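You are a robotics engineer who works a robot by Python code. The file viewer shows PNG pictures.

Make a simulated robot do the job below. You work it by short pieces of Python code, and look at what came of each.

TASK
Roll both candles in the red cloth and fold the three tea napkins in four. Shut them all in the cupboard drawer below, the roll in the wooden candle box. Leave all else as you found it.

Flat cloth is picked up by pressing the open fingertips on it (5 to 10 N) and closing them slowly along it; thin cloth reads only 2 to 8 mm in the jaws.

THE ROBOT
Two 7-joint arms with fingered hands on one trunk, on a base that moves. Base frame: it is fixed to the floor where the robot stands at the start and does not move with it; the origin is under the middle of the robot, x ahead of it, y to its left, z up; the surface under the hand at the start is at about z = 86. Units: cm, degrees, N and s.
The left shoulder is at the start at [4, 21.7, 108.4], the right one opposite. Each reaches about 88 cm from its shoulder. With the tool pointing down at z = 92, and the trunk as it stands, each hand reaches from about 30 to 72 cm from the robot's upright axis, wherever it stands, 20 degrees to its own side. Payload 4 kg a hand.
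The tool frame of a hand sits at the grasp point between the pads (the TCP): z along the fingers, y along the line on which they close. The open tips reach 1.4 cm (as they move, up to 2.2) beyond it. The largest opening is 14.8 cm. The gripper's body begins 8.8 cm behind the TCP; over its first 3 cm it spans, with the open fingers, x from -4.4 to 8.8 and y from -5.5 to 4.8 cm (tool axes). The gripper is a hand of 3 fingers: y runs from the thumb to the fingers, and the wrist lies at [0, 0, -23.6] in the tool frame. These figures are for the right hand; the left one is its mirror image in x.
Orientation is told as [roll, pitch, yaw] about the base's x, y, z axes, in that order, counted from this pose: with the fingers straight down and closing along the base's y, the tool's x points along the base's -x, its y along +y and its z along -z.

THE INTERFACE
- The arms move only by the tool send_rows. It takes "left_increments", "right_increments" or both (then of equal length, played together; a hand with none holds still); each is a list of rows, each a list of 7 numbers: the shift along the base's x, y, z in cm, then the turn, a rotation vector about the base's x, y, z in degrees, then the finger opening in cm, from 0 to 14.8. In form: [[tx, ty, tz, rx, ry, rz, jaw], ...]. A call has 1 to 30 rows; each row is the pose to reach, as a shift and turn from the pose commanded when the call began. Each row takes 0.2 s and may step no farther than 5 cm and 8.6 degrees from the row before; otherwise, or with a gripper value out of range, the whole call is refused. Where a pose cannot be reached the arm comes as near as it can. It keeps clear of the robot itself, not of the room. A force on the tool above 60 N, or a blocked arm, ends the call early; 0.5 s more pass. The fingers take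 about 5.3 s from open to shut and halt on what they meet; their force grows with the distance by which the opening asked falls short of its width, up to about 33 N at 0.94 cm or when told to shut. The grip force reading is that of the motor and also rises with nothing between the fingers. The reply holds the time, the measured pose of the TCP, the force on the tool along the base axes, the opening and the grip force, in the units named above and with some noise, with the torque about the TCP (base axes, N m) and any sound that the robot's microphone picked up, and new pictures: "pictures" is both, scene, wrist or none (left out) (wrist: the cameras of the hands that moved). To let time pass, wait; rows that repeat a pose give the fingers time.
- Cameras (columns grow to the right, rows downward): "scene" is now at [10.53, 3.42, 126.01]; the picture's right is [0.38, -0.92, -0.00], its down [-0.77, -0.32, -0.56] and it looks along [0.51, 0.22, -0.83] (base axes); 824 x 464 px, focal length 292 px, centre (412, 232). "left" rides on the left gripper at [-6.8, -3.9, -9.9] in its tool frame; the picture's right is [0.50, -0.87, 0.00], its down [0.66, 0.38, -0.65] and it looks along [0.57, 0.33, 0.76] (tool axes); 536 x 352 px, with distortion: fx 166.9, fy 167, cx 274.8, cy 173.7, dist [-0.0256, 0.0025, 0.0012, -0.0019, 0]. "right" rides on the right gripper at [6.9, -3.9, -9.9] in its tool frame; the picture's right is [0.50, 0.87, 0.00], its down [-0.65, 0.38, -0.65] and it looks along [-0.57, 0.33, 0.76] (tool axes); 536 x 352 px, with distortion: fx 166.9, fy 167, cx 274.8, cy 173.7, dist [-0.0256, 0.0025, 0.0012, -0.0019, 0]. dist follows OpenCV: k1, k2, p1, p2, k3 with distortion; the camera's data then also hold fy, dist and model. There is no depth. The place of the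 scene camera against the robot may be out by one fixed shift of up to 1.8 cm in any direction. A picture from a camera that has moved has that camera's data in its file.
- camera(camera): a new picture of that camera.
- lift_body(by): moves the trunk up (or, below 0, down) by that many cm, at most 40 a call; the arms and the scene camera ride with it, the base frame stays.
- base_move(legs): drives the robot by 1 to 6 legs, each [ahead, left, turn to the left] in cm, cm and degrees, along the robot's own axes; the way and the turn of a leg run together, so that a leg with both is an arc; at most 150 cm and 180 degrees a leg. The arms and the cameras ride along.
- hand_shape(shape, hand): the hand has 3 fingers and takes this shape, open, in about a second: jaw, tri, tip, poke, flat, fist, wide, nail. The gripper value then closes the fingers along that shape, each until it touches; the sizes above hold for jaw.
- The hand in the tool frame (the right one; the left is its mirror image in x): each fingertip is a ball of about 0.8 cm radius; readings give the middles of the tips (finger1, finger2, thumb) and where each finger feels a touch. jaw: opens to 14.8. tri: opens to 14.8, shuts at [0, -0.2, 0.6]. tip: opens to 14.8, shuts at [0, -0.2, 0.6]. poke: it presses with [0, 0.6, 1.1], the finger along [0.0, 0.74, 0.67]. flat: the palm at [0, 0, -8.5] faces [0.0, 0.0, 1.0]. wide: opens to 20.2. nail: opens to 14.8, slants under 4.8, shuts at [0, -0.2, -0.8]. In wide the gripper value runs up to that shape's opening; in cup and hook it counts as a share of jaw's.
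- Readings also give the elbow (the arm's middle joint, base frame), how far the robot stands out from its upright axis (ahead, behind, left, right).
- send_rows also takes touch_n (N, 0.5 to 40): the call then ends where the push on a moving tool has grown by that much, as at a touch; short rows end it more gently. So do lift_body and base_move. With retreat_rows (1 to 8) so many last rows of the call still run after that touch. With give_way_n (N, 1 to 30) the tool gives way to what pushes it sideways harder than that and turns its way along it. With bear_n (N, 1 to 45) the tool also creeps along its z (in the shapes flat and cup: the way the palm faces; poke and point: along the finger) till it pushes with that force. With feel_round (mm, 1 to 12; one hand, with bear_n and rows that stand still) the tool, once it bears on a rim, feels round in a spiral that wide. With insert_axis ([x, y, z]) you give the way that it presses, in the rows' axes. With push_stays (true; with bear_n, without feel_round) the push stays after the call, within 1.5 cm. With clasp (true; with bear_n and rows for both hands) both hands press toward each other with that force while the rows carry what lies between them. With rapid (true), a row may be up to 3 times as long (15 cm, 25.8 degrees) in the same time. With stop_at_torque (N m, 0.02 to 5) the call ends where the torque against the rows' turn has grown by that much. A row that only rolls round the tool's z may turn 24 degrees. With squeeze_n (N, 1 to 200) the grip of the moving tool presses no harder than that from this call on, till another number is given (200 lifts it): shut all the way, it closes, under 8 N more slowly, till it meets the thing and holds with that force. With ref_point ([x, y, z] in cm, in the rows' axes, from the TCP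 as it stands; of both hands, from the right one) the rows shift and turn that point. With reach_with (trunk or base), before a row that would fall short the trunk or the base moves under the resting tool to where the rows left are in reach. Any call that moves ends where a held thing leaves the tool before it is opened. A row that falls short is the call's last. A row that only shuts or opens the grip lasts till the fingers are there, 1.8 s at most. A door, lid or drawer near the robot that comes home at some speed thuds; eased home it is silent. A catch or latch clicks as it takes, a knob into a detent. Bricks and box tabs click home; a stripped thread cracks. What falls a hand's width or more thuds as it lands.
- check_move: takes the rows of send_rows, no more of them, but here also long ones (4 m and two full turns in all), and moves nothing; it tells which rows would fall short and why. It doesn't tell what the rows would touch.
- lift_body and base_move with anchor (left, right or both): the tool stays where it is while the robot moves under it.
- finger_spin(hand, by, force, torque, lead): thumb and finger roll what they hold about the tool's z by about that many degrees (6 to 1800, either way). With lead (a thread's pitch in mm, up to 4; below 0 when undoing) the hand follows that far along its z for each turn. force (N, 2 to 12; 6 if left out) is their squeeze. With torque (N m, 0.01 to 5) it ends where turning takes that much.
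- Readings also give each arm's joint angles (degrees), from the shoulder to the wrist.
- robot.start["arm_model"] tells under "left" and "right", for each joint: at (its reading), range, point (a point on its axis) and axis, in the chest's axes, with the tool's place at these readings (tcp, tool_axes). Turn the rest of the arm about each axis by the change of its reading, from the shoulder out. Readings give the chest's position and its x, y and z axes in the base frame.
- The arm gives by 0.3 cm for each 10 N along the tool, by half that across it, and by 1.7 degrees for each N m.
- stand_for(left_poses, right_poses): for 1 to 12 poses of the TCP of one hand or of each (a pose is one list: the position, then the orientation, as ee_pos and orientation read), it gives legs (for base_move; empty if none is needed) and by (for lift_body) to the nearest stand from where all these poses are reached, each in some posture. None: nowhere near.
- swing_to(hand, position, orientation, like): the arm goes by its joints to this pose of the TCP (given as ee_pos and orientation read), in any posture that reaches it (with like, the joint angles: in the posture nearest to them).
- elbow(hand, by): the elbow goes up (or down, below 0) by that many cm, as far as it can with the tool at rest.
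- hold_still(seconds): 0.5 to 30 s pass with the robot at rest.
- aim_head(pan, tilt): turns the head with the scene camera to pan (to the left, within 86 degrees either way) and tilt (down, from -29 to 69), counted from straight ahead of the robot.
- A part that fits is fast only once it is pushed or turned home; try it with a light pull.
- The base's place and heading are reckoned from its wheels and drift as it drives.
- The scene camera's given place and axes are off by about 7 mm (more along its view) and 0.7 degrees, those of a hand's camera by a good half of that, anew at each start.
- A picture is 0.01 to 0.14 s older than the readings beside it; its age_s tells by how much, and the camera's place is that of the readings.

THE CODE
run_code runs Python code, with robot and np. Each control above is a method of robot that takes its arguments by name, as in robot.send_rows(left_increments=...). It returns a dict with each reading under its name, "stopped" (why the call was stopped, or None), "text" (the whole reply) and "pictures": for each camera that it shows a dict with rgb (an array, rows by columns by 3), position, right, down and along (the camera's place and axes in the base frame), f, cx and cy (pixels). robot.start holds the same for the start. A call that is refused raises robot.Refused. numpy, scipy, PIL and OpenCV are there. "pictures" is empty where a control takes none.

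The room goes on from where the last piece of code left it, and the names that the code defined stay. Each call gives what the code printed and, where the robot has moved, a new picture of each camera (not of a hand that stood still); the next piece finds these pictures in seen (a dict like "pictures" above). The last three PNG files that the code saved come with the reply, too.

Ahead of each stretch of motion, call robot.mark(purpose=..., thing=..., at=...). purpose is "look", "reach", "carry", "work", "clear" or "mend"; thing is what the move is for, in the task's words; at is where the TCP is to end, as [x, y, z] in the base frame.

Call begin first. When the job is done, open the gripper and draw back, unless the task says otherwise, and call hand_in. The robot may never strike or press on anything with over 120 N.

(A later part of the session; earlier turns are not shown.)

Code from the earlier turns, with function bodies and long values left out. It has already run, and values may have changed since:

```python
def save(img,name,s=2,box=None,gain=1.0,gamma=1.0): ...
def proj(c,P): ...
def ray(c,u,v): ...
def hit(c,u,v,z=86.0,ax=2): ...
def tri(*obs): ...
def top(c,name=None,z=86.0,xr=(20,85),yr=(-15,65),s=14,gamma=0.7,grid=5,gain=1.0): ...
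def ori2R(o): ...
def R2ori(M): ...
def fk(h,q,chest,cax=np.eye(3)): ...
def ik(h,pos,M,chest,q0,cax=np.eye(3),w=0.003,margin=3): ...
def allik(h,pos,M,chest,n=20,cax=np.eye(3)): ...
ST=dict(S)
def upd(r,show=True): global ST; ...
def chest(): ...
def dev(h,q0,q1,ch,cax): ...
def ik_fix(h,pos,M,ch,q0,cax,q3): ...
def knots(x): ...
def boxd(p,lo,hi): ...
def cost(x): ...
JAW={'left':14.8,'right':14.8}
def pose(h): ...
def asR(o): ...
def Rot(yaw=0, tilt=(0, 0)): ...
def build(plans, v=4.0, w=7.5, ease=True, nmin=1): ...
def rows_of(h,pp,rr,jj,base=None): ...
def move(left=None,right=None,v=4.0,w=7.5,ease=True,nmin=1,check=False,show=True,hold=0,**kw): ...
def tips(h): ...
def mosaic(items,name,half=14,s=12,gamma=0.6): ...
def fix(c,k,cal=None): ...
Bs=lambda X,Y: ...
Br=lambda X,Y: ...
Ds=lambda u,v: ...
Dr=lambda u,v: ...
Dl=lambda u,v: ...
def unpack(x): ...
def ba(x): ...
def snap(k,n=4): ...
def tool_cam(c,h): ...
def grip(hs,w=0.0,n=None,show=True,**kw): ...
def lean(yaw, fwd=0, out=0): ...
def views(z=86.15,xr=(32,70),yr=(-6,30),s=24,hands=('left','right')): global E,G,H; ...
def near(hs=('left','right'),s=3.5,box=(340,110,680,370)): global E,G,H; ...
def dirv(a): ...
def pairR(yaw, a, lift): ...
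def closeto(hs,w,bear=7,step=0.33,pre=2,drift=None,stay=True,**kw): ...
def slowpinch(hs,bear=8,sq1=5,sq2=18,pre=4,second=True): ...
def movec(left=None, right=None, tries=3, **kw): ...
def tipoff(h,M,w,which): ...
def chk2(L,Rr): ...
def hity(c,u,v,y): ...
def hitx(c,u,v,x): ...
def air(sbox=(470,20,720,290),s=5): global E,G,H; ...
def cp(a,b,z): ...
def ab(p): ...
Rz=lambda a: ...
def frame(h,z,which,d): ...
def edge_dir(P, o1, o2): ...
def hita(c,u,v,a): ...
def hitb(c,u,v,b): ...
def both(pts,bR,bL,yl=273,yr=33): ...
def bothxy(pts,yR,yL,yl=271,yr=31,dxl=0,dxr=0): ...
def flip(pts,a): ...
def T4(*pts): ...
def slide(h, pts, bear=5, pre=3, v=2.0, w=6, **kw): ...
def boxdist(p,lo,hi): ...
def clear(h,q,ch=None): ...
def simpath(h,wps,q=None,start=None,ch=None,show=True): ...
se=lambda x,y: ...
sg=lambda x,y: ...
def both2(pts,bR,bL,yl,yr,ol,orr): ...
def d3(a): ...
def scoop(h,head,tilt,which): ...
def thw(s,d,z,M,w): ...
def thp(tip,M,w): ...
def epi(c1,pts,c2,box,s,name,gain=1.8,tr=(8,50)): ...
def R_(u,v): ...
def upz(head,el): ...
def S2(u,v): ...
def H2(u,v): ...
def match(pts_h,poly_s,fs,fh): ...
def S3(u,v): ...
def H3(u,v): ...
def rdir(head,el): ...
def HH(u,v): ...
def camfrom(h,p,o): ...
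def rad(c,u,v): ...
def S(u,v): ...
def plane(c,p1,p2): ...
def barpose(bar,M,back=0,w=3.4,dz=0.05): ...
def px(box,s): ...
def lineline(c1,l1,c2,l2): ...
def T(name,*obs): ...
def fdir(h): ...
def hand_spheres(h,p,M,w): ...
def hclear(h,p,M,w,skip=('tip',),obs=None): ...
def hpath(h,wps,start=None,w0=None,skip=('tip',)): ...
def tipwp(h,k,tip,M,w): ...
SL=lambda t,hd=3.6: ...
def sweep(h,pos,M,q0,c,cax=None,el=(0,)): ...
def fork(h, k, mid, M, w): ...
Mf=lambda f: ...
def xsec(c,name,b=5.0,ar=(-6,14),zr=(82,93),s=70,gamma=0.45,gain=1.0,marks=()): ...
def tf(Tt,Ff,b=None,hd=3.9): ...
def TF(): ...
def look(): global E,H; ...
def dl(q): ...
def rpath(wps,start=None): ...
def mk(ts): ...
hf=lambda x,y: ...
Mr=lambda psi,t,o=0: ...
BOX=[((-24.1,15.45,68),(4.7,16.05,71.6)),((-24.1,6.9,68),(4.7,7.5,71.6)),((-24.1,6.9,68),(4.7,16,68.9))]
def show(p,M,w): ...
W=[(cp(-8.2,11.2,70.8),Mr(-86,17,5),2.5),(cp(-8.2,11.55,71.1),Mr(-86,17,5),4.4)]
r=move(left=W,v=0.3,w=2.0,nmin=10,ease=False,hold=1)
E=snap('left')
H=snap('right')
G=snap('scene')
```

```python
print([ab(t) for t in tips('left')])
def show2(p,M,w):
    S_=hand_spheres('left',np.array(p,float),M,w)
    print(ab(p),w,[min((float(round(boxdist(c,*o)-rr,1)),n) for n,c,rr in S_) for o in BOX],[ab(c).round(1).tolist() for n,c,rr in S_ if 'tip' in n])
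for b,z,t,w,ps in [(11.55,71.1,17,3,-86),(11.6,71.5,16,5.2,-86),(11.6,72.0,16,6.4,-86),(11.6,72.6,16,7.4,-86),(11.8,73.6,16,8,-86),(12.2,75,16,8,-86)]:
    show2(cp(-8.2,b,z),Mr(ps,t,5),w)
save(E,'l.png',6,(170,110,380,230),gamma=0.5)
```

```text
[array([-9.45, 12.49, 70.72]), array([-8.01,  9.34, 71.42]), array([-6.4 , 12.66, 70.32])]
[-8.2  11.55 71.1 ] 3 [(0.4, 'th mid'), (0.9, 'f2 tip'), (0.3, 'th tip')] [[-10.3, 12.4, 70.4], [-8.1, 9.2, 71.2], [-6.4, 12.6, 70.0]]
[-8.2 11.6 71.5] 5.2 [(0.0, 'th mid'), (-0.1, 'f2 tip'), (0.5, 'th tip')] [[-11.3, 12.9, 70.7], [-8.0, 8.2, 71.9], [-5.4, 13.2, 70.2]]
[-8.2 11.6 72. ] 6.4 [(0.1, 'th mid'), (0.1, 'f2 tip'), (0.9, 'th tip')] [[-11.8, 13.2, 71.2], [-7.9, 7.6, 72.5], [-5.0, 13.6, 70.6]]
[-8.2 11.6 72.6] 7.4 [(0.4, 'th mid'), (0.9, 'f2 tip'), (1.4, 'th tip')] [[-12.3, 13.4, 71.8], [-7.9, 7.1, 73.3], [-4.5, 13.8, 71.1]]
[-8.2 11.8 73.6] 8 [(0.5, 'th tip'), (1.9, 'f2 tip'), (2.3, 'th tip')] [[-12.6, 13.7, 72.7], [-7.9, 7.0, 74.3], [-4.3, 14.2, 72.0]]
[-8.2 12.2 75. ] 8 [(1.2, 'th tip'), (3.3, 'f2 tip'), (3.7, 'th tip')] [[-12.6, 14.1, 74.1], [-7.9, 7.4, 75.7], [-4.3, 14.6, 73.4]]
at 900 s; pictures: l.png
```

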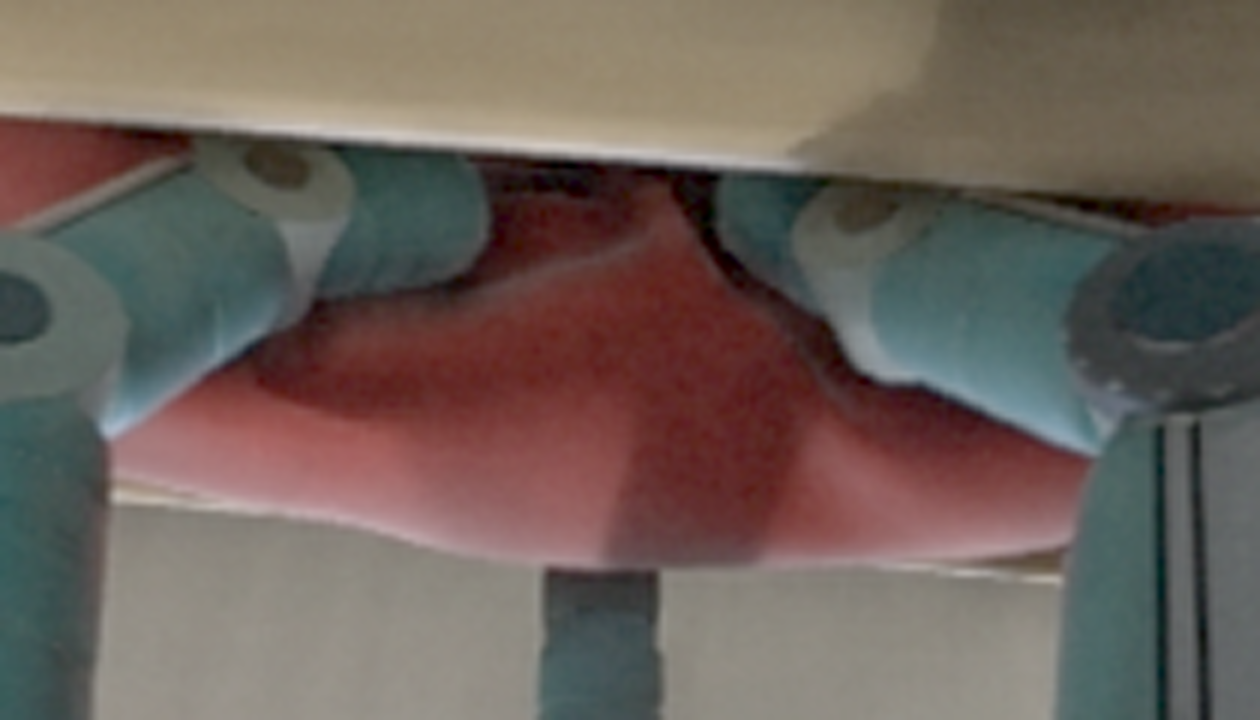

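```python
robot.mark(purpose='clear',thing='the roll in the wooden candle box',at=[float(x) for x in cp(-8.4,12.0,74.5)])
W=[(cp(-8.2,11.6,71.5),Mr(-86,16,5),5.6),(cp(-8.2,11.6,72.0),Mr(-86,16,5),6.9),(cp(-8.2,11.6,72.6),Mr(-86,16,5),8.0),(cp(-8.3,11.7,73.6),Mr(-86,16,5),8.6),(cp(-8.4,12.0,74.6),Mr(-86,16,5),8.6)]
old=build.jw; build.jw=0.45
r=move(left=W,v=0.35,w=2.0,ease=False)
build.jw=old
print(ab(pose('left')[0]),[l for l in r['text'].split('\n') if l.startswith('left_')])
E=snap('left');H=snap('right');G=snap('scene')
save(G,'s.png',7,(420,190,540,340),gamma=0.7)
save(H,'r.png',5,(280,0,480,140),gamma=0.7)
save(E,'l.png',3,(0,40,536,290),gamma=0.6)
```

```text
t=902.7 stop=None
  l p=[25.49, 4.15, 74.61] o=[12.2, 11.3, 128.5] F=[0.8, -0.6, 1.1] w=8.62 g=0.0 q=[88, -8, -125, 66, -77, 50, 83]
  r p=[37.13, -8.2, 91.44] o=[44.6, -51.9, 41.4] F=[-2.8, 1.7, -1.0] w=0.5 g=0.0 q=[71, 42, -72, 40, -72, 107, -12]
   ["left joints allow a turn about the tool's z of: [250.0, -100.0]", 'stops so far: 1']
[-8.46 11.94 74.61] ['left_ee_pos: [25.49, 4.15, 74.61]', 'left_orientation: [12.2, 11.3, 128.5]', 'left_ft_force: [0.8, -0.6, 1.1]', 'left_wrist_torque: [0.15, 0.11, -0.04]', 'left_width: 8.62', 'left_gripper_force: 0.0', 'left_shape: jaw', 'left_fingertips: [[-4.26, 2.46, 0.52], [4.46, 2.61, 0.7], [-0.04, -5.03, 0.58]]', 'left_joint angles: [88.4, -8.1, -125.4, 66.6, -77.1, 50.8, 83.2]', 'left_elbow: [14.2, 31.8, 111.91]']
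at 903 s; pictures: scene, left, s.png, r.png, l.png
```

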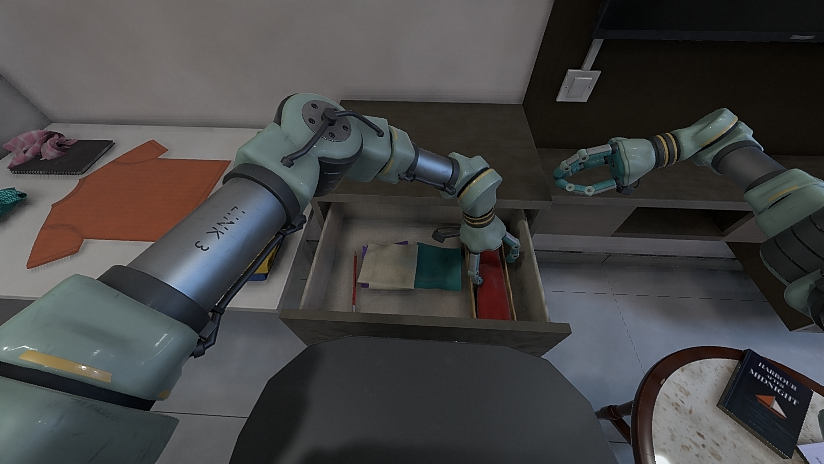

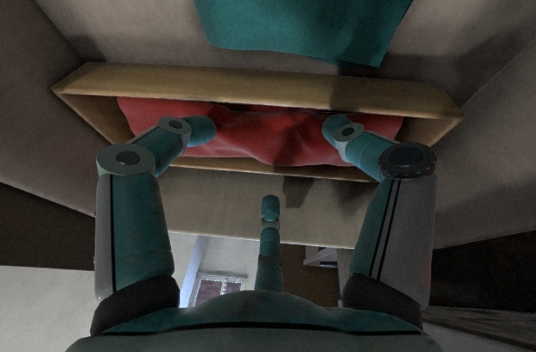

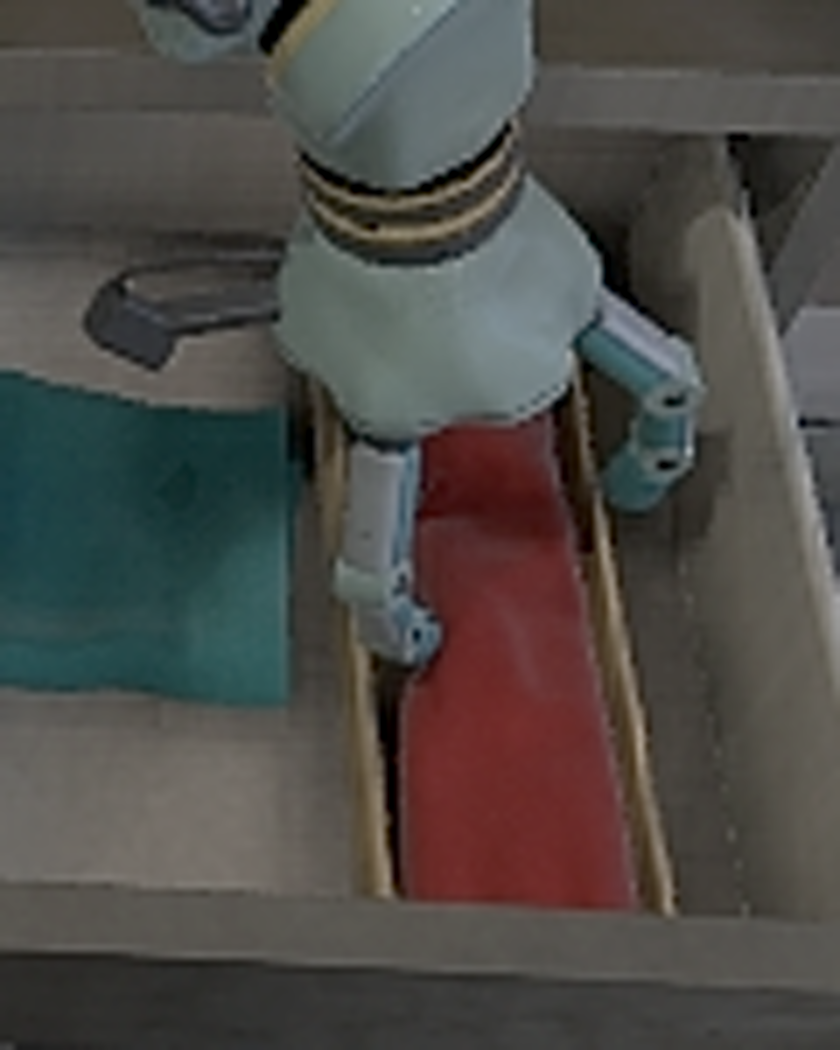

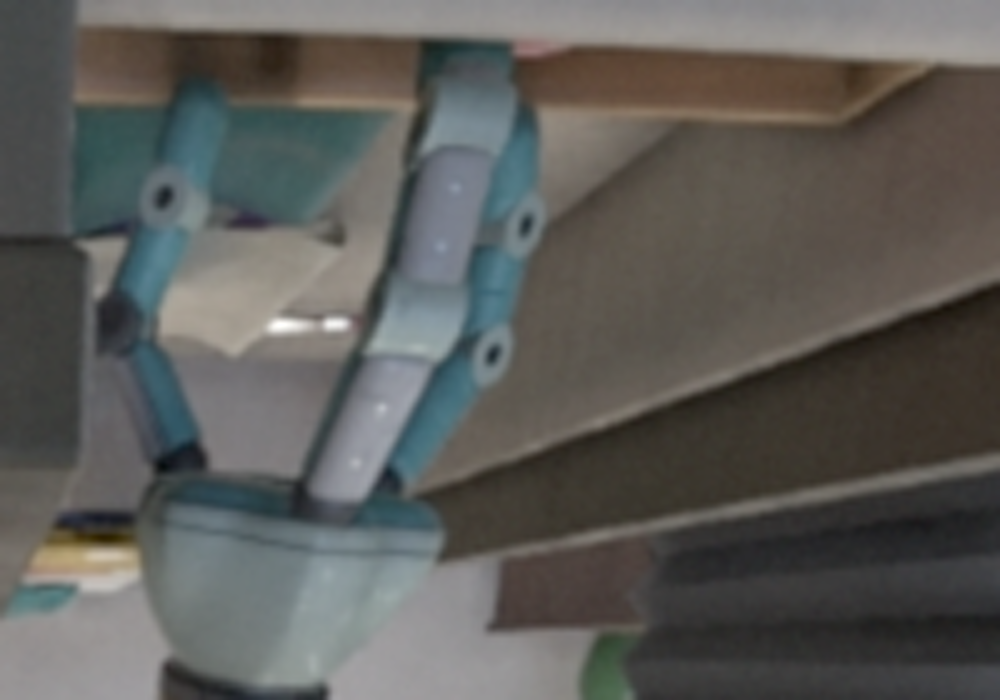

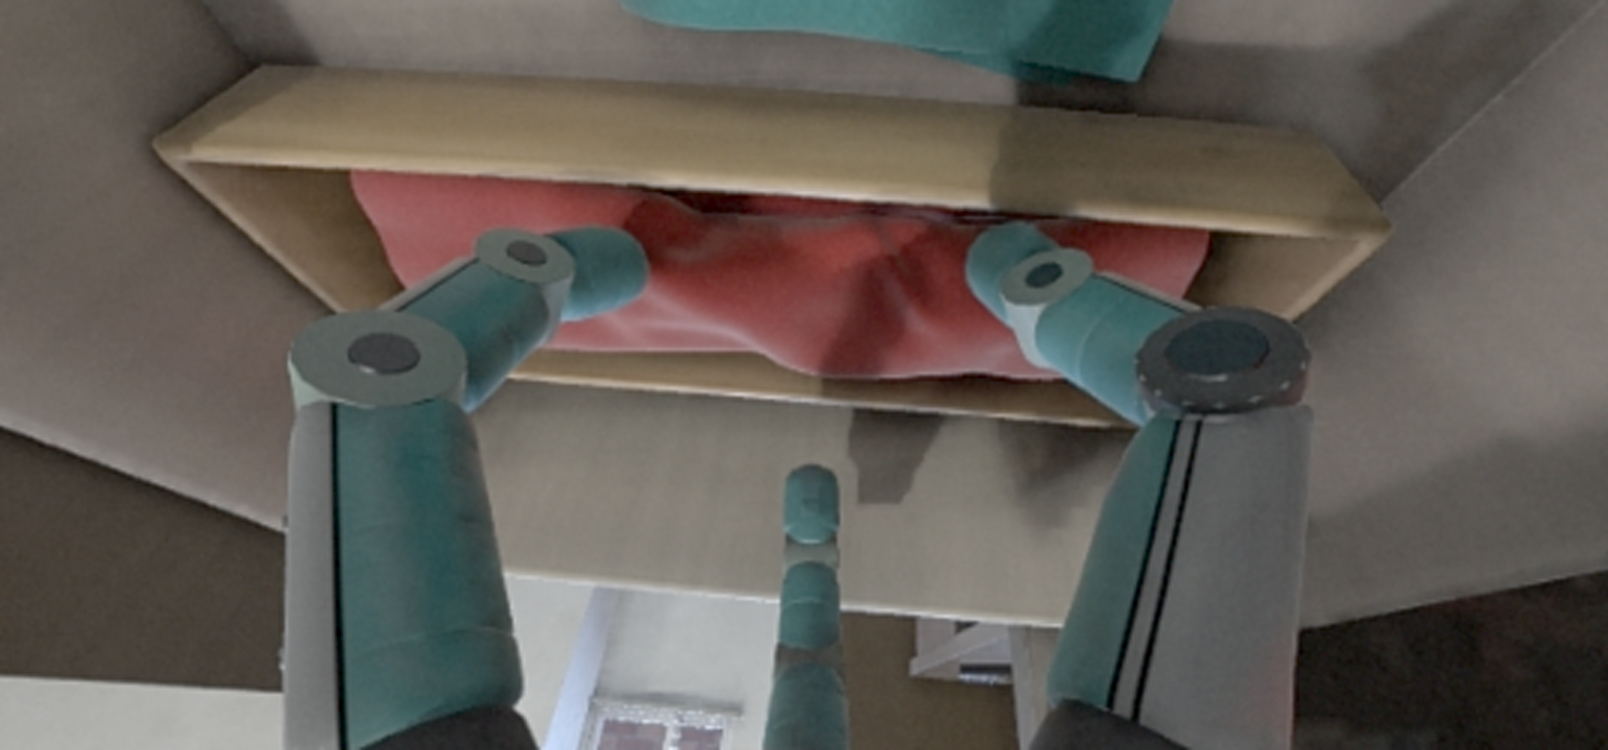

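```python
W=[(cp(-9.2,12.8,79),lean(132,4,14),8.6),(cp(-12,15,85),lean(138,8,8),8.6)]
print(R2ori(pose('left')[1]),R2ori(W[0][1]),R2ori(W[1][1]))
simpath('left',W);hpath('left',W)
r=move(left=W,v=2.5,w=4,check=True)
```

```text
[ 12.2  11.3 128.5] [  5.71427583  13.40243934 132.18061101] [-9.59030244e-02  1.12948633e+01  1.37430196e+02]
l [24.7  5.  79. ] q [  98.   -8. -129.   80.  -85.   44.  106.] err 0.00 elb [ 14.  32. 118.] wr [ 23.  11. 102.] clear 12.3
l [21.8  7.  85. ] q [ 111.   -9. -130.   94.  -89.   46.  125.] err 0.00 elb [ 13.  31. 126.] wr [ 18.  10. 108.] clear 17.4
   hand [-9.2 12.8 79. ] (np.float64(2.6), 'f2 kn', 3)
   hand [-12.  15.  85.] (np.float64(3.6), 'th kn', 0)
7 rows: every row is in reach
left fingertips at the last pose, as now bent (base frame): [[17.1, 8.0, 83.6], [23.3, 2.1, 85.3], [25.3, 10.7, 84.5]]
at 903 s; pictures: scene
```

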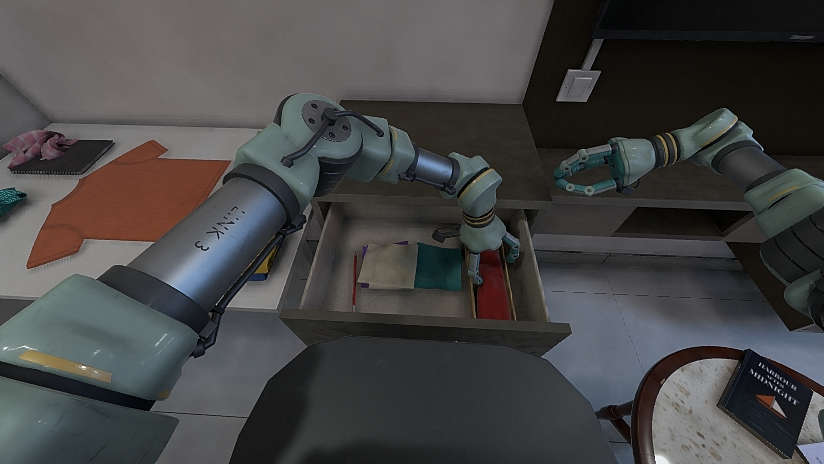

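```python
for hnd in ['left']:
    print([ (j['range']) for j in robot.start['arm_model'][hnd]['joints']] if 'joints' in robot.start['arm_model'][hnd] else robot.start['arm_model'][hnd].keys())
W=[(cp(-9.2,12.8,79),lean(132,4,14),8.6),(cp(-12,15,85),lean(138,8,10),8.6),(cp(-18,34,88),lean(154,22,0),8.6)]
q1=simpath('left',W)
c,cax=chest(); c=np.array(c); hd=np.array([np.cos(np.radians(4)),np.sin(np.radians(4)),0])
ch2=c-16*hd
W2=[(cp(-33,35,80),lean(154,25,0),8.6),(cp(-30,35,80),lean(154,25,0),8.6),(cp(-16,35,80),lean(154,30,0),8.6),(cp(-2.8,35,80),lean(154,35,0),8.6)]
q2=simpath('left',W2,q=q1,start=(W[-1][0]-16*hd,W[-1][1]),ch=ch2)
for n,c_,rr in hand_spheres('left',W2[-1][0],W2[-1][1],8.6):
    print(n,ab(c_),'front',round(ab(c_)[0]+rr,1))
```

```text
dict_keys(['at', 'range', 'point', 'axis', 'slides', 'tcp', 'tool_axes'])
l [24.7  5.  79. ] q [  98.   -8. -129.   80.  -85.   44.  106.] err 0.00 elb [ 14.  32. 118.] wr [ 23.  11. 102.] clear 12.3
l [21.8  7.  85. ] q [ 111.   -8. -130.   95.  -90.   44.  127.] err 0.00 elb [ 13.  32. 126.] wr [ 18.  11. 108.] clear 17.4
l [14.7 25.6 88. ] q [ 115.   14. -131.  137. -140.   72.  169.] err 0.00 elb [ 11.  46. 128.] wr [  6.  25. 110.] clear 21.7
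l [-0.3 25.8 80. ] q [ 100.   16. -134.  133. -160.   81.  169.] err 0.00 elb [ -3.  46. 119.] wr [-10.  25. 101.] clear 19.1
l [ 2.7 26.  80. ] q [ 100.   17. -133.  127. -155.   76.  165.] err 0.00 elb [ -3.  47. 119.] wr [ -7.  25. 101.] clear 17.1
l [16.7 26.8 80. ] q [  99.   17. -132.  101. -143.   60.  150.] err 0.00 elb [ -3.  46. 118.] wr [  5.  26. 100.] clear 12.8
l [29.9 27.5 80. ] q [  92.   10. -128.   67. -126.   47.  128.] err 0.00 elb [ -2.  42. 114.] wr [16. 27. 99.] clear 12.9
f1 tip [-6.63 34.93 76.58] front -5.8
f1 mid [-8.58 34.92 77.78] front -7.7
f1 kn [-10.53  34.9   78.98] front -9.4
f1 prox [-10.72  34.93  82.14] front -9.6
f2 tip [-0.32 30.62 81.01] front 0.5
f2 mid [-1.14 29.84 82.99] front -0.2
f2 kn [-1.96 29.06 84.98] front -0.9
f2 prox [-4.21 30.48 86.71] front -3.1
th tip [-0.42 39.45 80.94] front 0.4
th mid [-1.26 40.25 82.91] front -0.4
th kn [-2.1  41.04 84.89] front -1.0
th prox [-4.31 39.59 86.63] front -3.2
body [-5.96 33.24 89.99] front -4.6
body [-7.73 31.54 88.75] front -6.3
body [-9.97 31.86 87.18] front -8.6
body [-11.37  34.02  86.2 ] front -10.0
body [-11.11  36.76  86.39] front -9.7
body [-9.34 38.46 87.63] front -7.9
body [-7.1  38.14 89.2 ] front -5.7
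body [-5.7  35.98 90.18] front -4.3
body [-7.68 33.24 92.45] front -6.3
body [-9.45 31.54 91.21] front -8.0
body [-11.7   31.86  89.64] front -10.3
body [-13.09  34.02  88.66] front -11.7
body [-12.83  36.76  88.85] front -11.4
body [-11.06  38.46  90.09] front -9.7
body [-8.82 38.14 91.66] front -7.4
body [-7.42 35.98 92.64] front -6.0
body [-9.4  33.24 94.91] front -8.0
body [-11.17  31.54  93.67] front -9.8
body [-13.42  31.86  92.1 ] front -12.0
body [-14.81  34.02  91.12] front -13.4
body [-14.55  36.76  91.3 ] front -13.2
body [-12.78  38.46  92.54] front -11.4
body [-10.54  38.14  94.11] front -9.1
body [-9.14 35.98 95.09] front -7.7
body [-11.12  33.24  97.37] front -9.7
body [-12.9   31.54  96.13] front -11.5
body [-15.14  31.86  94.56] front -13.7
body [-16.54  34.02  93.58] front -15.1
body [-16.27  36.76  93.76] front -14.9
body [-14.5   38.46  95.  ] front -13.1
body [-12.26  38.14  96.57] front -10.9
body [-10.86  35.98  97.55] front -9.5
wrist [-16.34  35.    99.33] front -10.8
cam [-12.48  41.77  86.65] front -10.1
at 903 s; pictures: none, as the robot has not moved
```

```python
print(robot.start['arm_model']['left']['range'])
for yaw,out in [(154,0),(154,10),(94,0),(124,0)]:
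    print('yaw',yaw)
    W=[(cp(-9.2,12.8,79),lean(128,4,14),8.6),(cp(-12,15,85),lean(128,8,12),8.6),(cp(-16,32,88),lean(yaw,25,out),8.6)]
    q1=simpath('left',W)
    W2=[(cp(-32.5,34,78.5),lean(yaw,35,out),8.6),(cp(-16,34,78.5),lean(yaw,40,out),8.6),(cp(-2.8,34,78.5),lean(yaw,40,out),8.6)]
    q2=simpath('left',W2,q=q1,start=(W[-1][0]-18*hd,W[-1][1]),ch=c-18*hd)
```

```text
[[-66.0, 170.0], [-23.0, 147.0], [-147.0, 147.0], [2.0, 144.0], [-164.0, 164.0], [-164.0, 164.0], [-172.0, 172.0]]
yaw 154
l [24.7  5.  79. ] q [  98.   -8. -129.   80.  -85.   44.  102.] err 0.00 elb [ 14.  32. 118.] wr [ 23.  11. 102.] clear 12.3
l [21.8  7.  85. ] q [ 110.   -6. -130.   96.  -91.   42.  118.] err 0.00 elb [ 13.  33. 125.] wr [ 18.  12. 108.] clear 17.3
l [16.8 23.8 88. ] q [ 114.   12. -129.  133. -141.   74.  169.] err 0.00 elb [ 12.  44. 128.] wr [  7.  23. 109.] clear 21.5
l [ 0.3 24.8 78.5] q [  99.   11. -135.  126. -161.   83.  169.] err 3.32 elb [ -4.  43. 118.] wr [-10.  23. 100.] clear 18.0
l [16.7 25.8 78.5] q [  98.   11. -139.  100. -160.   61.  168.] err 2.74 elb [ -4.  43. 117.] wr [ 2. 25. 97.] clear 9.6
l [29.9 26.5 78.5] q [  91.    5. -137.   62. -129.   39.  140.] err 0.00 elb [ -3.  39. 113.] wr [15. 26. 97.] clear 9.5
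yaw 154
l [24.7  5.  79. ] q [  98.   -8. -129.   80.  -85.   44.  102.] err 0.00 elb [ 14.  32. 118.] wr [ 23.  11. 102.] clear 12.3
l [21.8  7.  85. ] q [ 110.   -6. -130.   96.  -91.   42.  118.] err 0.00 elb [ 13.  33. 125.] wr [ 18.  12. 108.] clear 17.3
l [16.8 23.8 88. ] q [ 111.   21. -129.  136. -149.   68.  169.] err 0.00 elb [ 11.  49. 126.] wr [  7.  27. 109.] clear 21.3
l [ 0.3 24.8 78.5] q [ 100.   20. -134.  126. -161.   68.  167.] err 4.98 elb [ -6.  48. 119.] wr [ -9.  27. 101.] clear 17.6
l [16.7 25.8 78.5] q [  91.   23. -127.  100. -161.   53.  155.] err 4.35 elb [ -6.  50. 114.] wr [ 3. 29. 97.] clear 10.0
l [29.9 26.5 78.5] q [  87.   13. -127.   64. -130.   31.  133.] err 0.10 elb [ -4.  44. 111.] wr [15. 30. 96.] clear 9.4
yaw 94
l [24.7  5.  79. ] q [  98.   -8. -129.   80.  -85.   44.  102.] err 0.00 elb [ 14.  32. 118.] wr [ 23.  11. 102.] clear 12.3
l [21.8  7.  85. ] q [ 110.   -6. -130.   96.  -91.   42.  118.] err 0.00 elb [ 13.  33. 125.] wr [ 18.  12. 108.] clear 17.3
l [16.8 23.8 88. ] q [ 126.   -1. -144.  133. -140.   52.  131.] err 0.00 elb [  9.  36. 134.] wr [  7.  23. 109.] clear 21.6
l [ 0.3 24.8 78.5] q [ 105.    2. -144.  127. -161.   76.  125.] err 2.65 elb [ -4.  37. 122.] wr [-11.  22.  99.] clear 18.4
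l [16.7 25.8 78.5] q [ 100.    8. -144.  100. -159.   58.  114.] err 2.23 elb [ -4.  41. 119.] wr [ 2. 25. 97.] clear 9.6
l [29.9 26.5 78.5] q [  93.    3. -143.   62. -125.   35.   85.] err 0.00 elb [ -3.  38. 114.] wr [15. 26. 97.] clear 9.5
yaw 124
l [24.7  5.  79. ] q [  98.   -8. -129.   80.  -85.   44.  102.] err 0.00 elb [ 14.  32. 118.] wr [ 23.  11. 102.] clear 12.3
l [21.8  7.  85. ] q [ 110.   -6. -130.   96.  -91.   42.  118.] err 0.00 elb [ 13.  33. 125.] wr [ 18.  12. 108.] clear 17.3
l [16.8 23.8 88. ] q [ 123.    2. -141.  133. -139.   57.  155.] err 0.00 elb [ 10.  38. 133.] wr [  7.  23. 109.] clear 21.6
l [ 0.3 24.8 78.5] q [ 105.    2. -144.  127. -161.   76.  155.] err 2.65 elb [ -4.  37. 122.] wr [-11.  22.  99.] clear 18.4
l [16.7 25.8 78.5] q [ 100.    8. -144.  100. -159.   58.  144.] err 2.23 elb [ -4.  41. 119.] wr [ 2. 25. 97.] clear 9.6
l [29.9 26.5 78.5] q [  93.    3. -143.   62. -125.   35.  115.] err 0.00 elb [ -3.  38. 114.] wr [15. 26. 97.] clear 9.5
at 903 s; pictures: none, as the robot has not moved
```

```python
for yaw,out in [(152,0),(152,-8)]:
    print('yaw',yaw)
    W=[(cp(-9.2,12.8,79),lean(130,4,14),8.6),(cp(-12,15,85),lean(134,6,10),8.6),(cp(-14,31,88),lean(yaw,18,out),8.6)]
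    q1=simpath('left',W)
    W2=[(cp(-33,33,79),lean(yaw,20,out),8.6),(cp(-16,33,78.5),lean(yaw,27,out),8.6),(cp(-2.8,33,78),lean(yaw,35,out),8.6)]
    q2=simpath('left',W2,q=q1,start=(W[-1][0]-20*hd,W[-1][1]),ch=c-20*hd)
```

```text
yaw 152
l [24.7  5.  79. ] q [  98.   -8. -129.   80.  -85.   44.  104.] err 0.00 elb [ 14.  32. 118.] wr [ 23.  11. 102.] clear 12.3
l [21.8  7.  85. ] q [ 110.   -7. -129.   94.  -87.   46.  118.] err 0.00 elb [ 13.  32. 125.] wr [ 19.  11. 108.] clear 17.2
l [18.9 22.9 88. ] q [ 122.    5. -139.  123. -119.   49.  165.] err 0.00 elb [ 10.  40. 132.] wr [ 12.  22. 110.] clear 22.7
l [-0.2 23.8 79. ] q [ 106.    9. -141.  120. -141.   58.  169.] err 0.00 elb [ -7.  41. 123.] wr [ -8.  23. 101.] clear 17.8
l [16.8 24.8 78.5] q [ 101.    6. -142.   86. -122.   43.  145.] err 0.00 elb [ -6.  40. 119.] wr [  6.  24. 100.] clear 11.8
l [30.  25.5 78. ] q [  87.    0. -136.   45. -103.   39.  111.] err 0.00 elb [ -5.  36. 111.] wr [16. 25. 97.] clear 11.8
yaw 152
l [24.7  5.  79. ] q [  98.   -8. -129.   80.  -85.   44.  104.] err 0.00 elb [ 14.  32. 118.] wr [ 23.  11. 102.] clear 12.3
l [21.8  7.  85. ] q [ 110.   -7. -129.   94.  -87.   46.  118.] err 0.00 elb [ 13.  32. 125.] wr [ 19.  11. 108.] clear 17.2
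l [18.9 22.9 88. ] q [ 125.   -3. -141.  120. -110.   51.  162.] err 0.00 elb [ 10.  34. 133.] wr [ 12.  19. 110.] clear 22.8
l [-0.2 23.8 79. ] q [ 108.    0. -143.  117. -133.   60.  169.] err 0.00 elb [ -6.  36. 124.] wr [ -8.  20. 101.] clear 17.6
l [16.8 24.8 78.5] q [ 101.    0. -144.   82. -118.   51.  142.] err 0.00 elb [ -6.  36. 120.] wr [ 6. 21. 99.] clear 11.7
l [30.  25.5 78. ] q [  86.   -6. -139.   38. -104.   47.  111.] err 0.00 elb [ -6.  32. 110.] wr [17. 21. 97.] clear 11.7
at 903 s; pictures: none, as the robot has not moved
```

```python
robot.mark(purpose='clear',thing='the roll in the wooden candle box',at=[float(x) for x in cp(-12,15.5,85)])
W=[(cp(-9.2,12.8,79),lean(130,4,14),8.6),(cp(-12,15.5,85),lean(134,6,10),8.6)]
r=move(left=W,v=2.2,w=4)
E=snap('left');H=snap('right');G=snap('scene')
save(G,'s.png',7,(420,190,540,340),gamma=0.7)
save(E,'l.png',4,(80,20,460,220),gamma=0.6)
```

```text
t=904.5 stop=None
  l p=[21.79, 7.53, 85.08] o=[1.9, 11.6, 133.3] F=[0.4, -0.7, 1.3] w=8.62 g=0.0 q=[108, -4, -126, 95, -91, 48, 119]
  r p=[37.12, -8.21, 91.43] o=[44.6, -51.9, 41.4] F=[-2.1, 1.4, -1.4] w=0.5 g=0.0 q=[71, 42, -72, 40, -72, 107, -13]
   ["left joints allow a turn about the tool's z of: [290.0, -50.0]", 'stops so far: 1']
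at 904 s; pictures: scene, left, s.png, l.png
```

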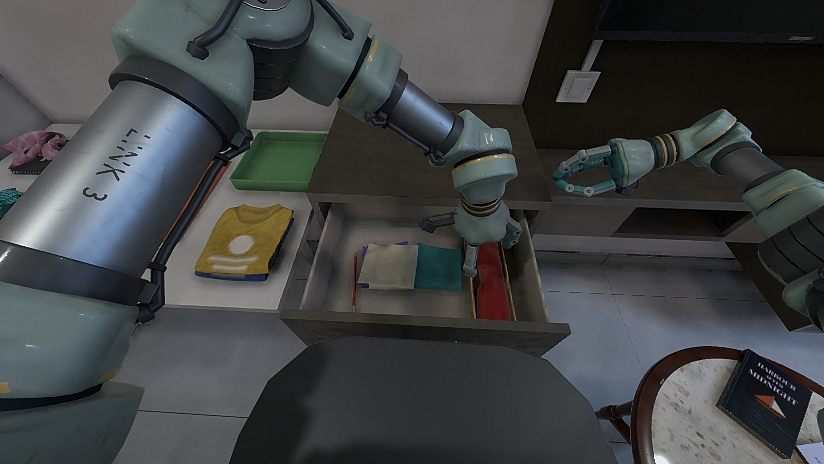

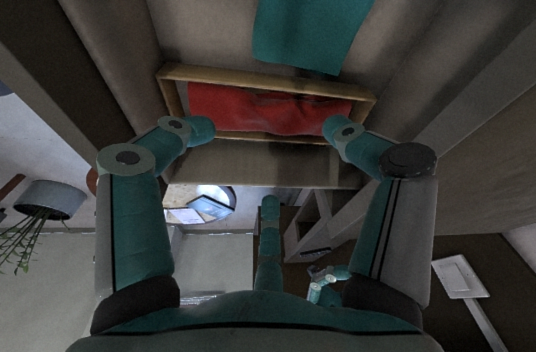

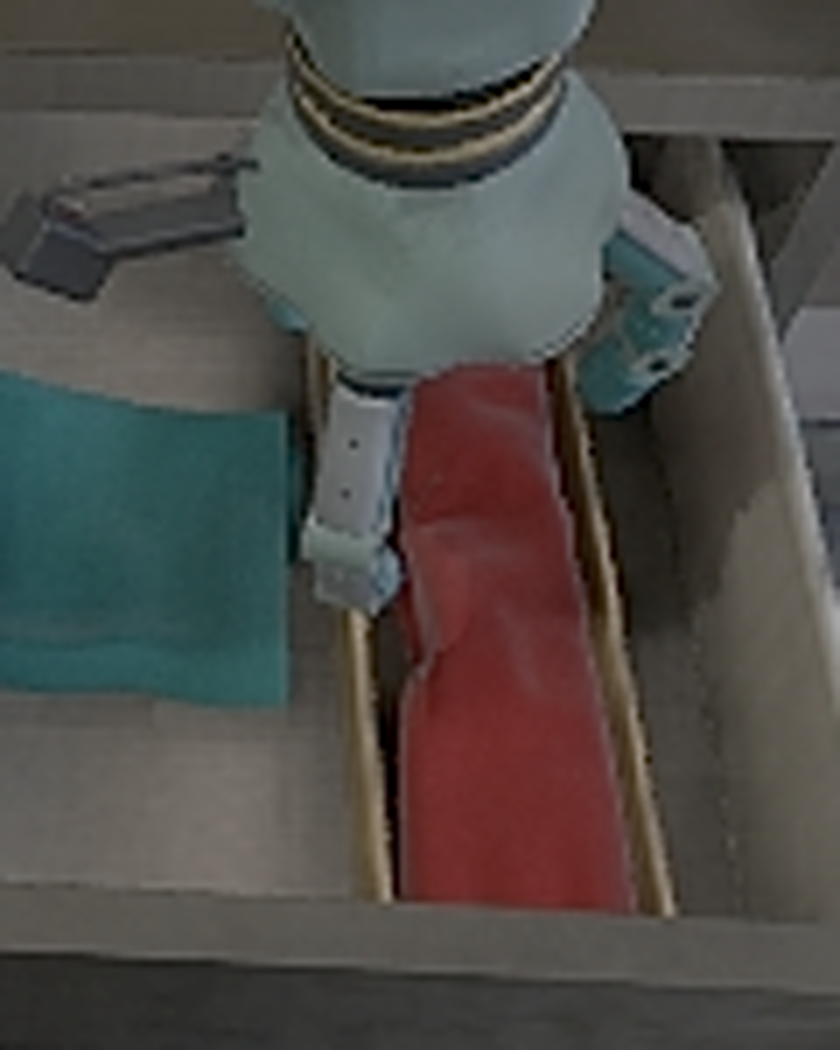

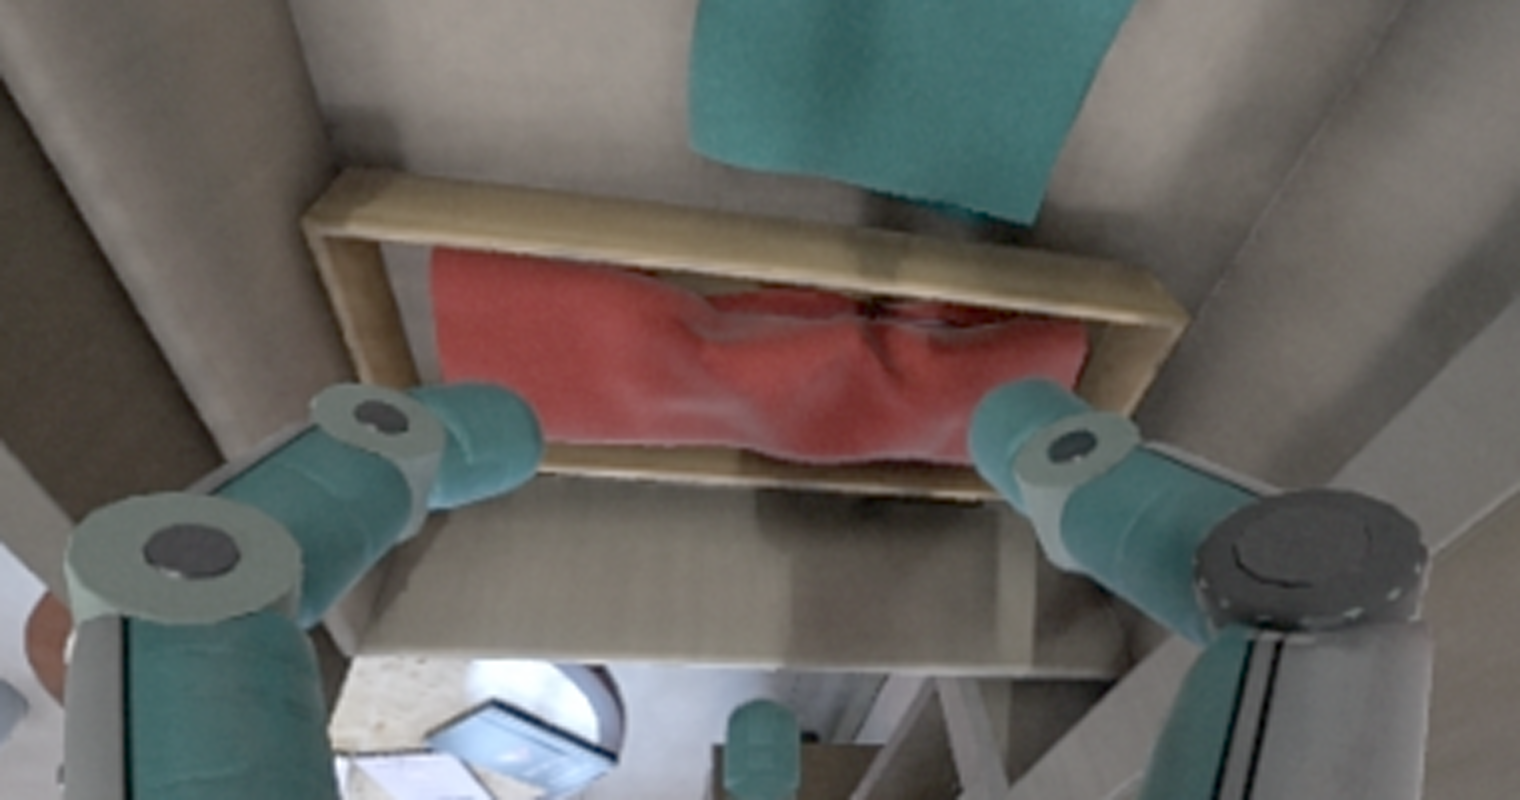

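```python
E=snap('left',10);G=snap('scene',10)
save(E,'l.png',7,(165,60,385,150),gamma=0.55)
save(G,'s.png',5,(320,200,560,340),gamma=0.7)
for nm,uv in dict(nl=(188,82),nr=(189,108),fl=(351,102),fr=(349,115),box_nl=(156,75),box_fl=(376,99)).items():
    print(nm,ab(hit(E,*uv,71.6 if 'box' in nm else 70.5)))
```

```text
nl [-21.47  14.27  70.5 ]
nr [-22.09  10.55  70.5 ]
fl [ 1.43 14.69 70.5 ]
fr [ 2.29 12.58 70.5 ]
box_nl [-24.54  15.14  71.6 ]
box_fl [ 4.19 16.18 71.6 ]
at 904 s; pictures: l.png, s.png
```

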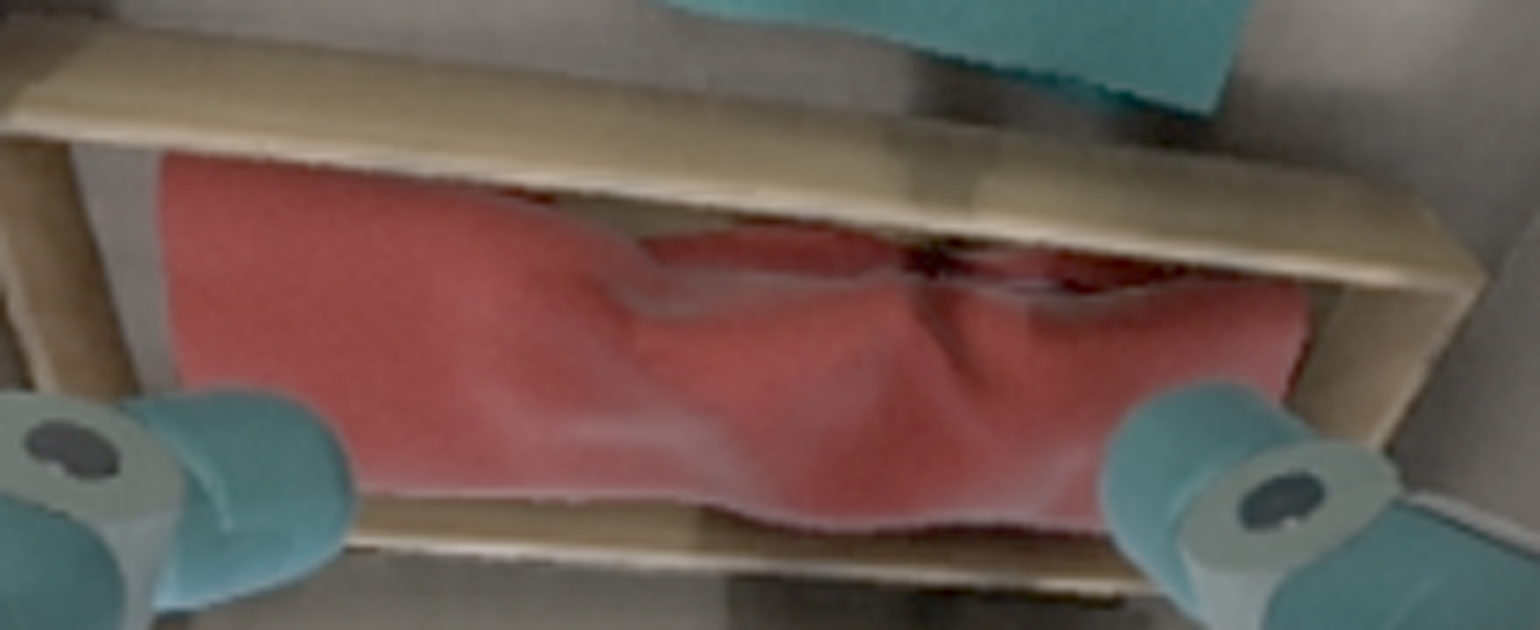

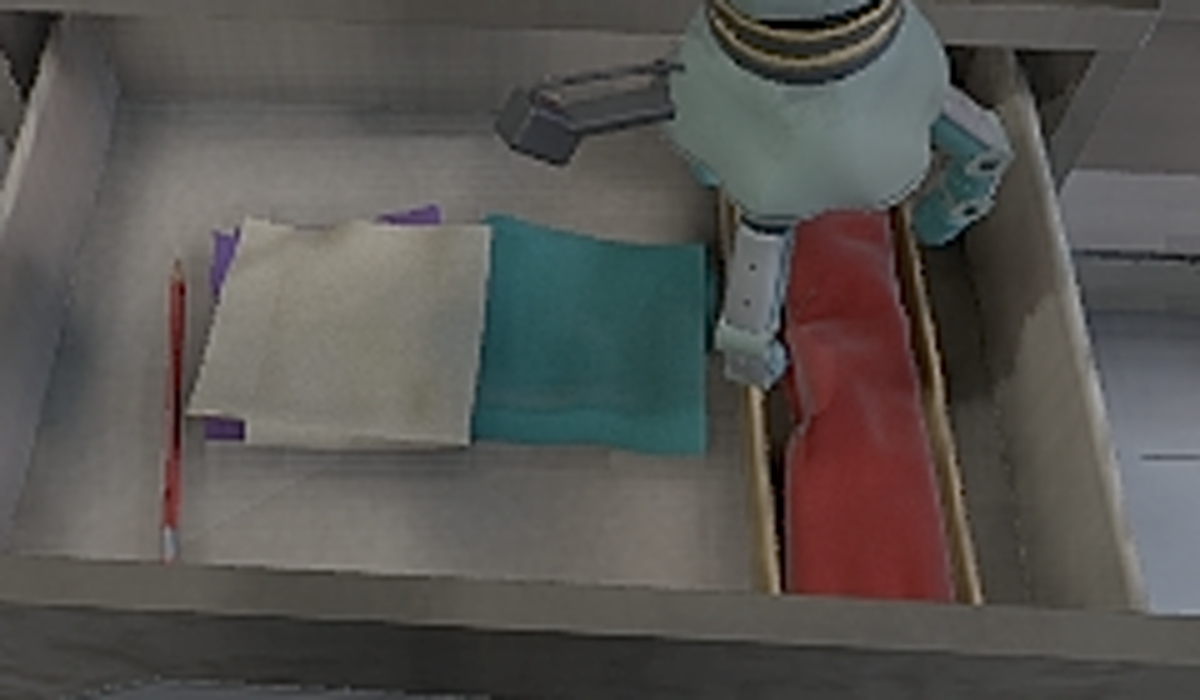

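```python
WL=[(cp(-13.5,32,88),lean(150,18,0),8.6)]
WR=[(cp(-5,-9,96),lean(64.4,0,-48),9.0)]
simpath('left',WL);hpath('left',WL,skip=());simpath('right',WR);hpath('right',WR,skip=())
r=move(left=WL,right=WR,v=2.2,w=4,check=True)
```

```text
l [19.3 23.9 88. ] q [ 120.    8. -137.  123. -121.   53.  159.] err 0.00 elb [ 10.  42. 131.] wr [ 12.  23. 110.] clear 22.8
   hand [-13.5  32.   88. ] (np.float64(6.3), 'f1 mid', 2)
r [ 30.1 -16.6  96. ] q [ 78.  60. -76.  67. -82. 105.   1.] err 0.00 elb [  3. -36. 111.] wr [ 31. -34. 112.] clear 23.8
   hand [-5. -9. 96.] (np.float64(4.1), 'f1 tip', 0)
22 rows: every row is in reach
left fingertips at the last pose, as now bent (base frame): [[14.6, 23.9, 85.8], [22.0, 19.4, 88.1], [21.8, 28.3, 88.3]]
right fingertips at the last pose, as now bent (base frame): [[29.2, -16.6, 95.1], [30.0, -15.4, 96.4], [31.1, -16.5, 95.2]]
at 904 s; pictures: scene
```

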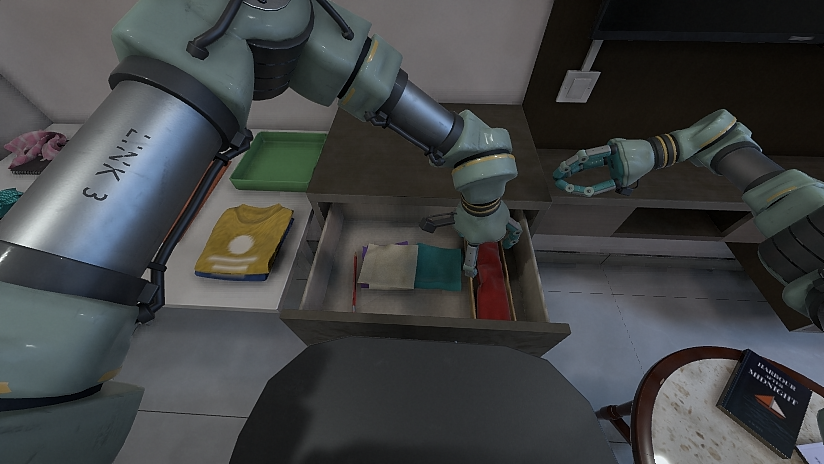

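```python
robot.mark(purpose='reach',thing='the cupboard drawer, to shut it',at=[float(x) for x in cp(-32.5,32.5,79)])
WL=[(cp(-13.5,32,88.5),lean(150,18,0),8.6)]
r=move(left=WL,right=WR,v=2.2,w=4)
G0=snap('scene');E0=snap('left')
r=robot.base_move(legs=[[-20,0,0]]); upd(r,True)
print([l for l in r['text'].split('\n') if not l.startswith(('left_','right_'))])
print(ab(pose('left')[0]),ab(pose('right')[0]))
E=snap('left');G=snap('scene');H=snap('right')
save(G0,'s0.png',5,(320,170,600,340),gamma=0.7)
save(G,'s.png',4,(290,110,600,300),gamma=0.7)
save(E,'l.png',2,gamma=0.6)
```

```text
t=909.9 stop=None
  l p=[19.27, 23.92, 88.49] o=[-10.1, 14.7, 148.9] F=[0.5, 0.5, 1.2] w=8.62 g=0.1 q=[111, 16, -123, 124, -126, 72, 147]
  r p=[30.15, -16.51, 96.06] o=[28.2, -40.8, 53.6] F=[-2.0, 1.5, -1.4] w=8.95 g=0.1 q=[78, 61, -75, 68, -81, 104, 1]
   ["left joints allow a turn about the tool's z of: [340.0, -60.0]", "right joints allow a turn about the tool's z of: [170.0, -170.0]", 'stops so far: 1']
t=912.0 stop=None
  l p=[-0.43, 22.54, 88.61] o=[-10.2, 14.8, 148.8] F=[0.8, 0.0, -0.2] w=8.62 g=0.1 q=[111, 16, -123, 124, -126, 72, 147]
  r p=[10.44, -17.96, 96.13] o=[28.0, -40.9, 53.7] F=[-1.5, 1.0, -0.5] w=8.95 g=0.0 q=[78, 61, -75, 68, -81, 104, 1]
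['time_s: 912.0', 'trunk travel left (down, up): [-31.8, 18.7]', 'robot x, y, heading: [-44.09, 13.67, 3.9]', 'stands out: [60.0, 28.0, 37.0, 60.0]', 'chest position: [-43.75, 13.52, 114.7]', 'chest axes: [[0.9978, 0.0665, -0.0029], [-0.0665, 0.9978, 0.0017], [0.003, -0.0015, 1.0]]', 'head pan, tilt: [3.1, 52.1]', 'stops so far: 1']
[-33.31  31.75  88.61] [-24.72  -9.29  96.13]
at 912 s; pictures: scene, right, left, s0.png, s.png, l.png
```

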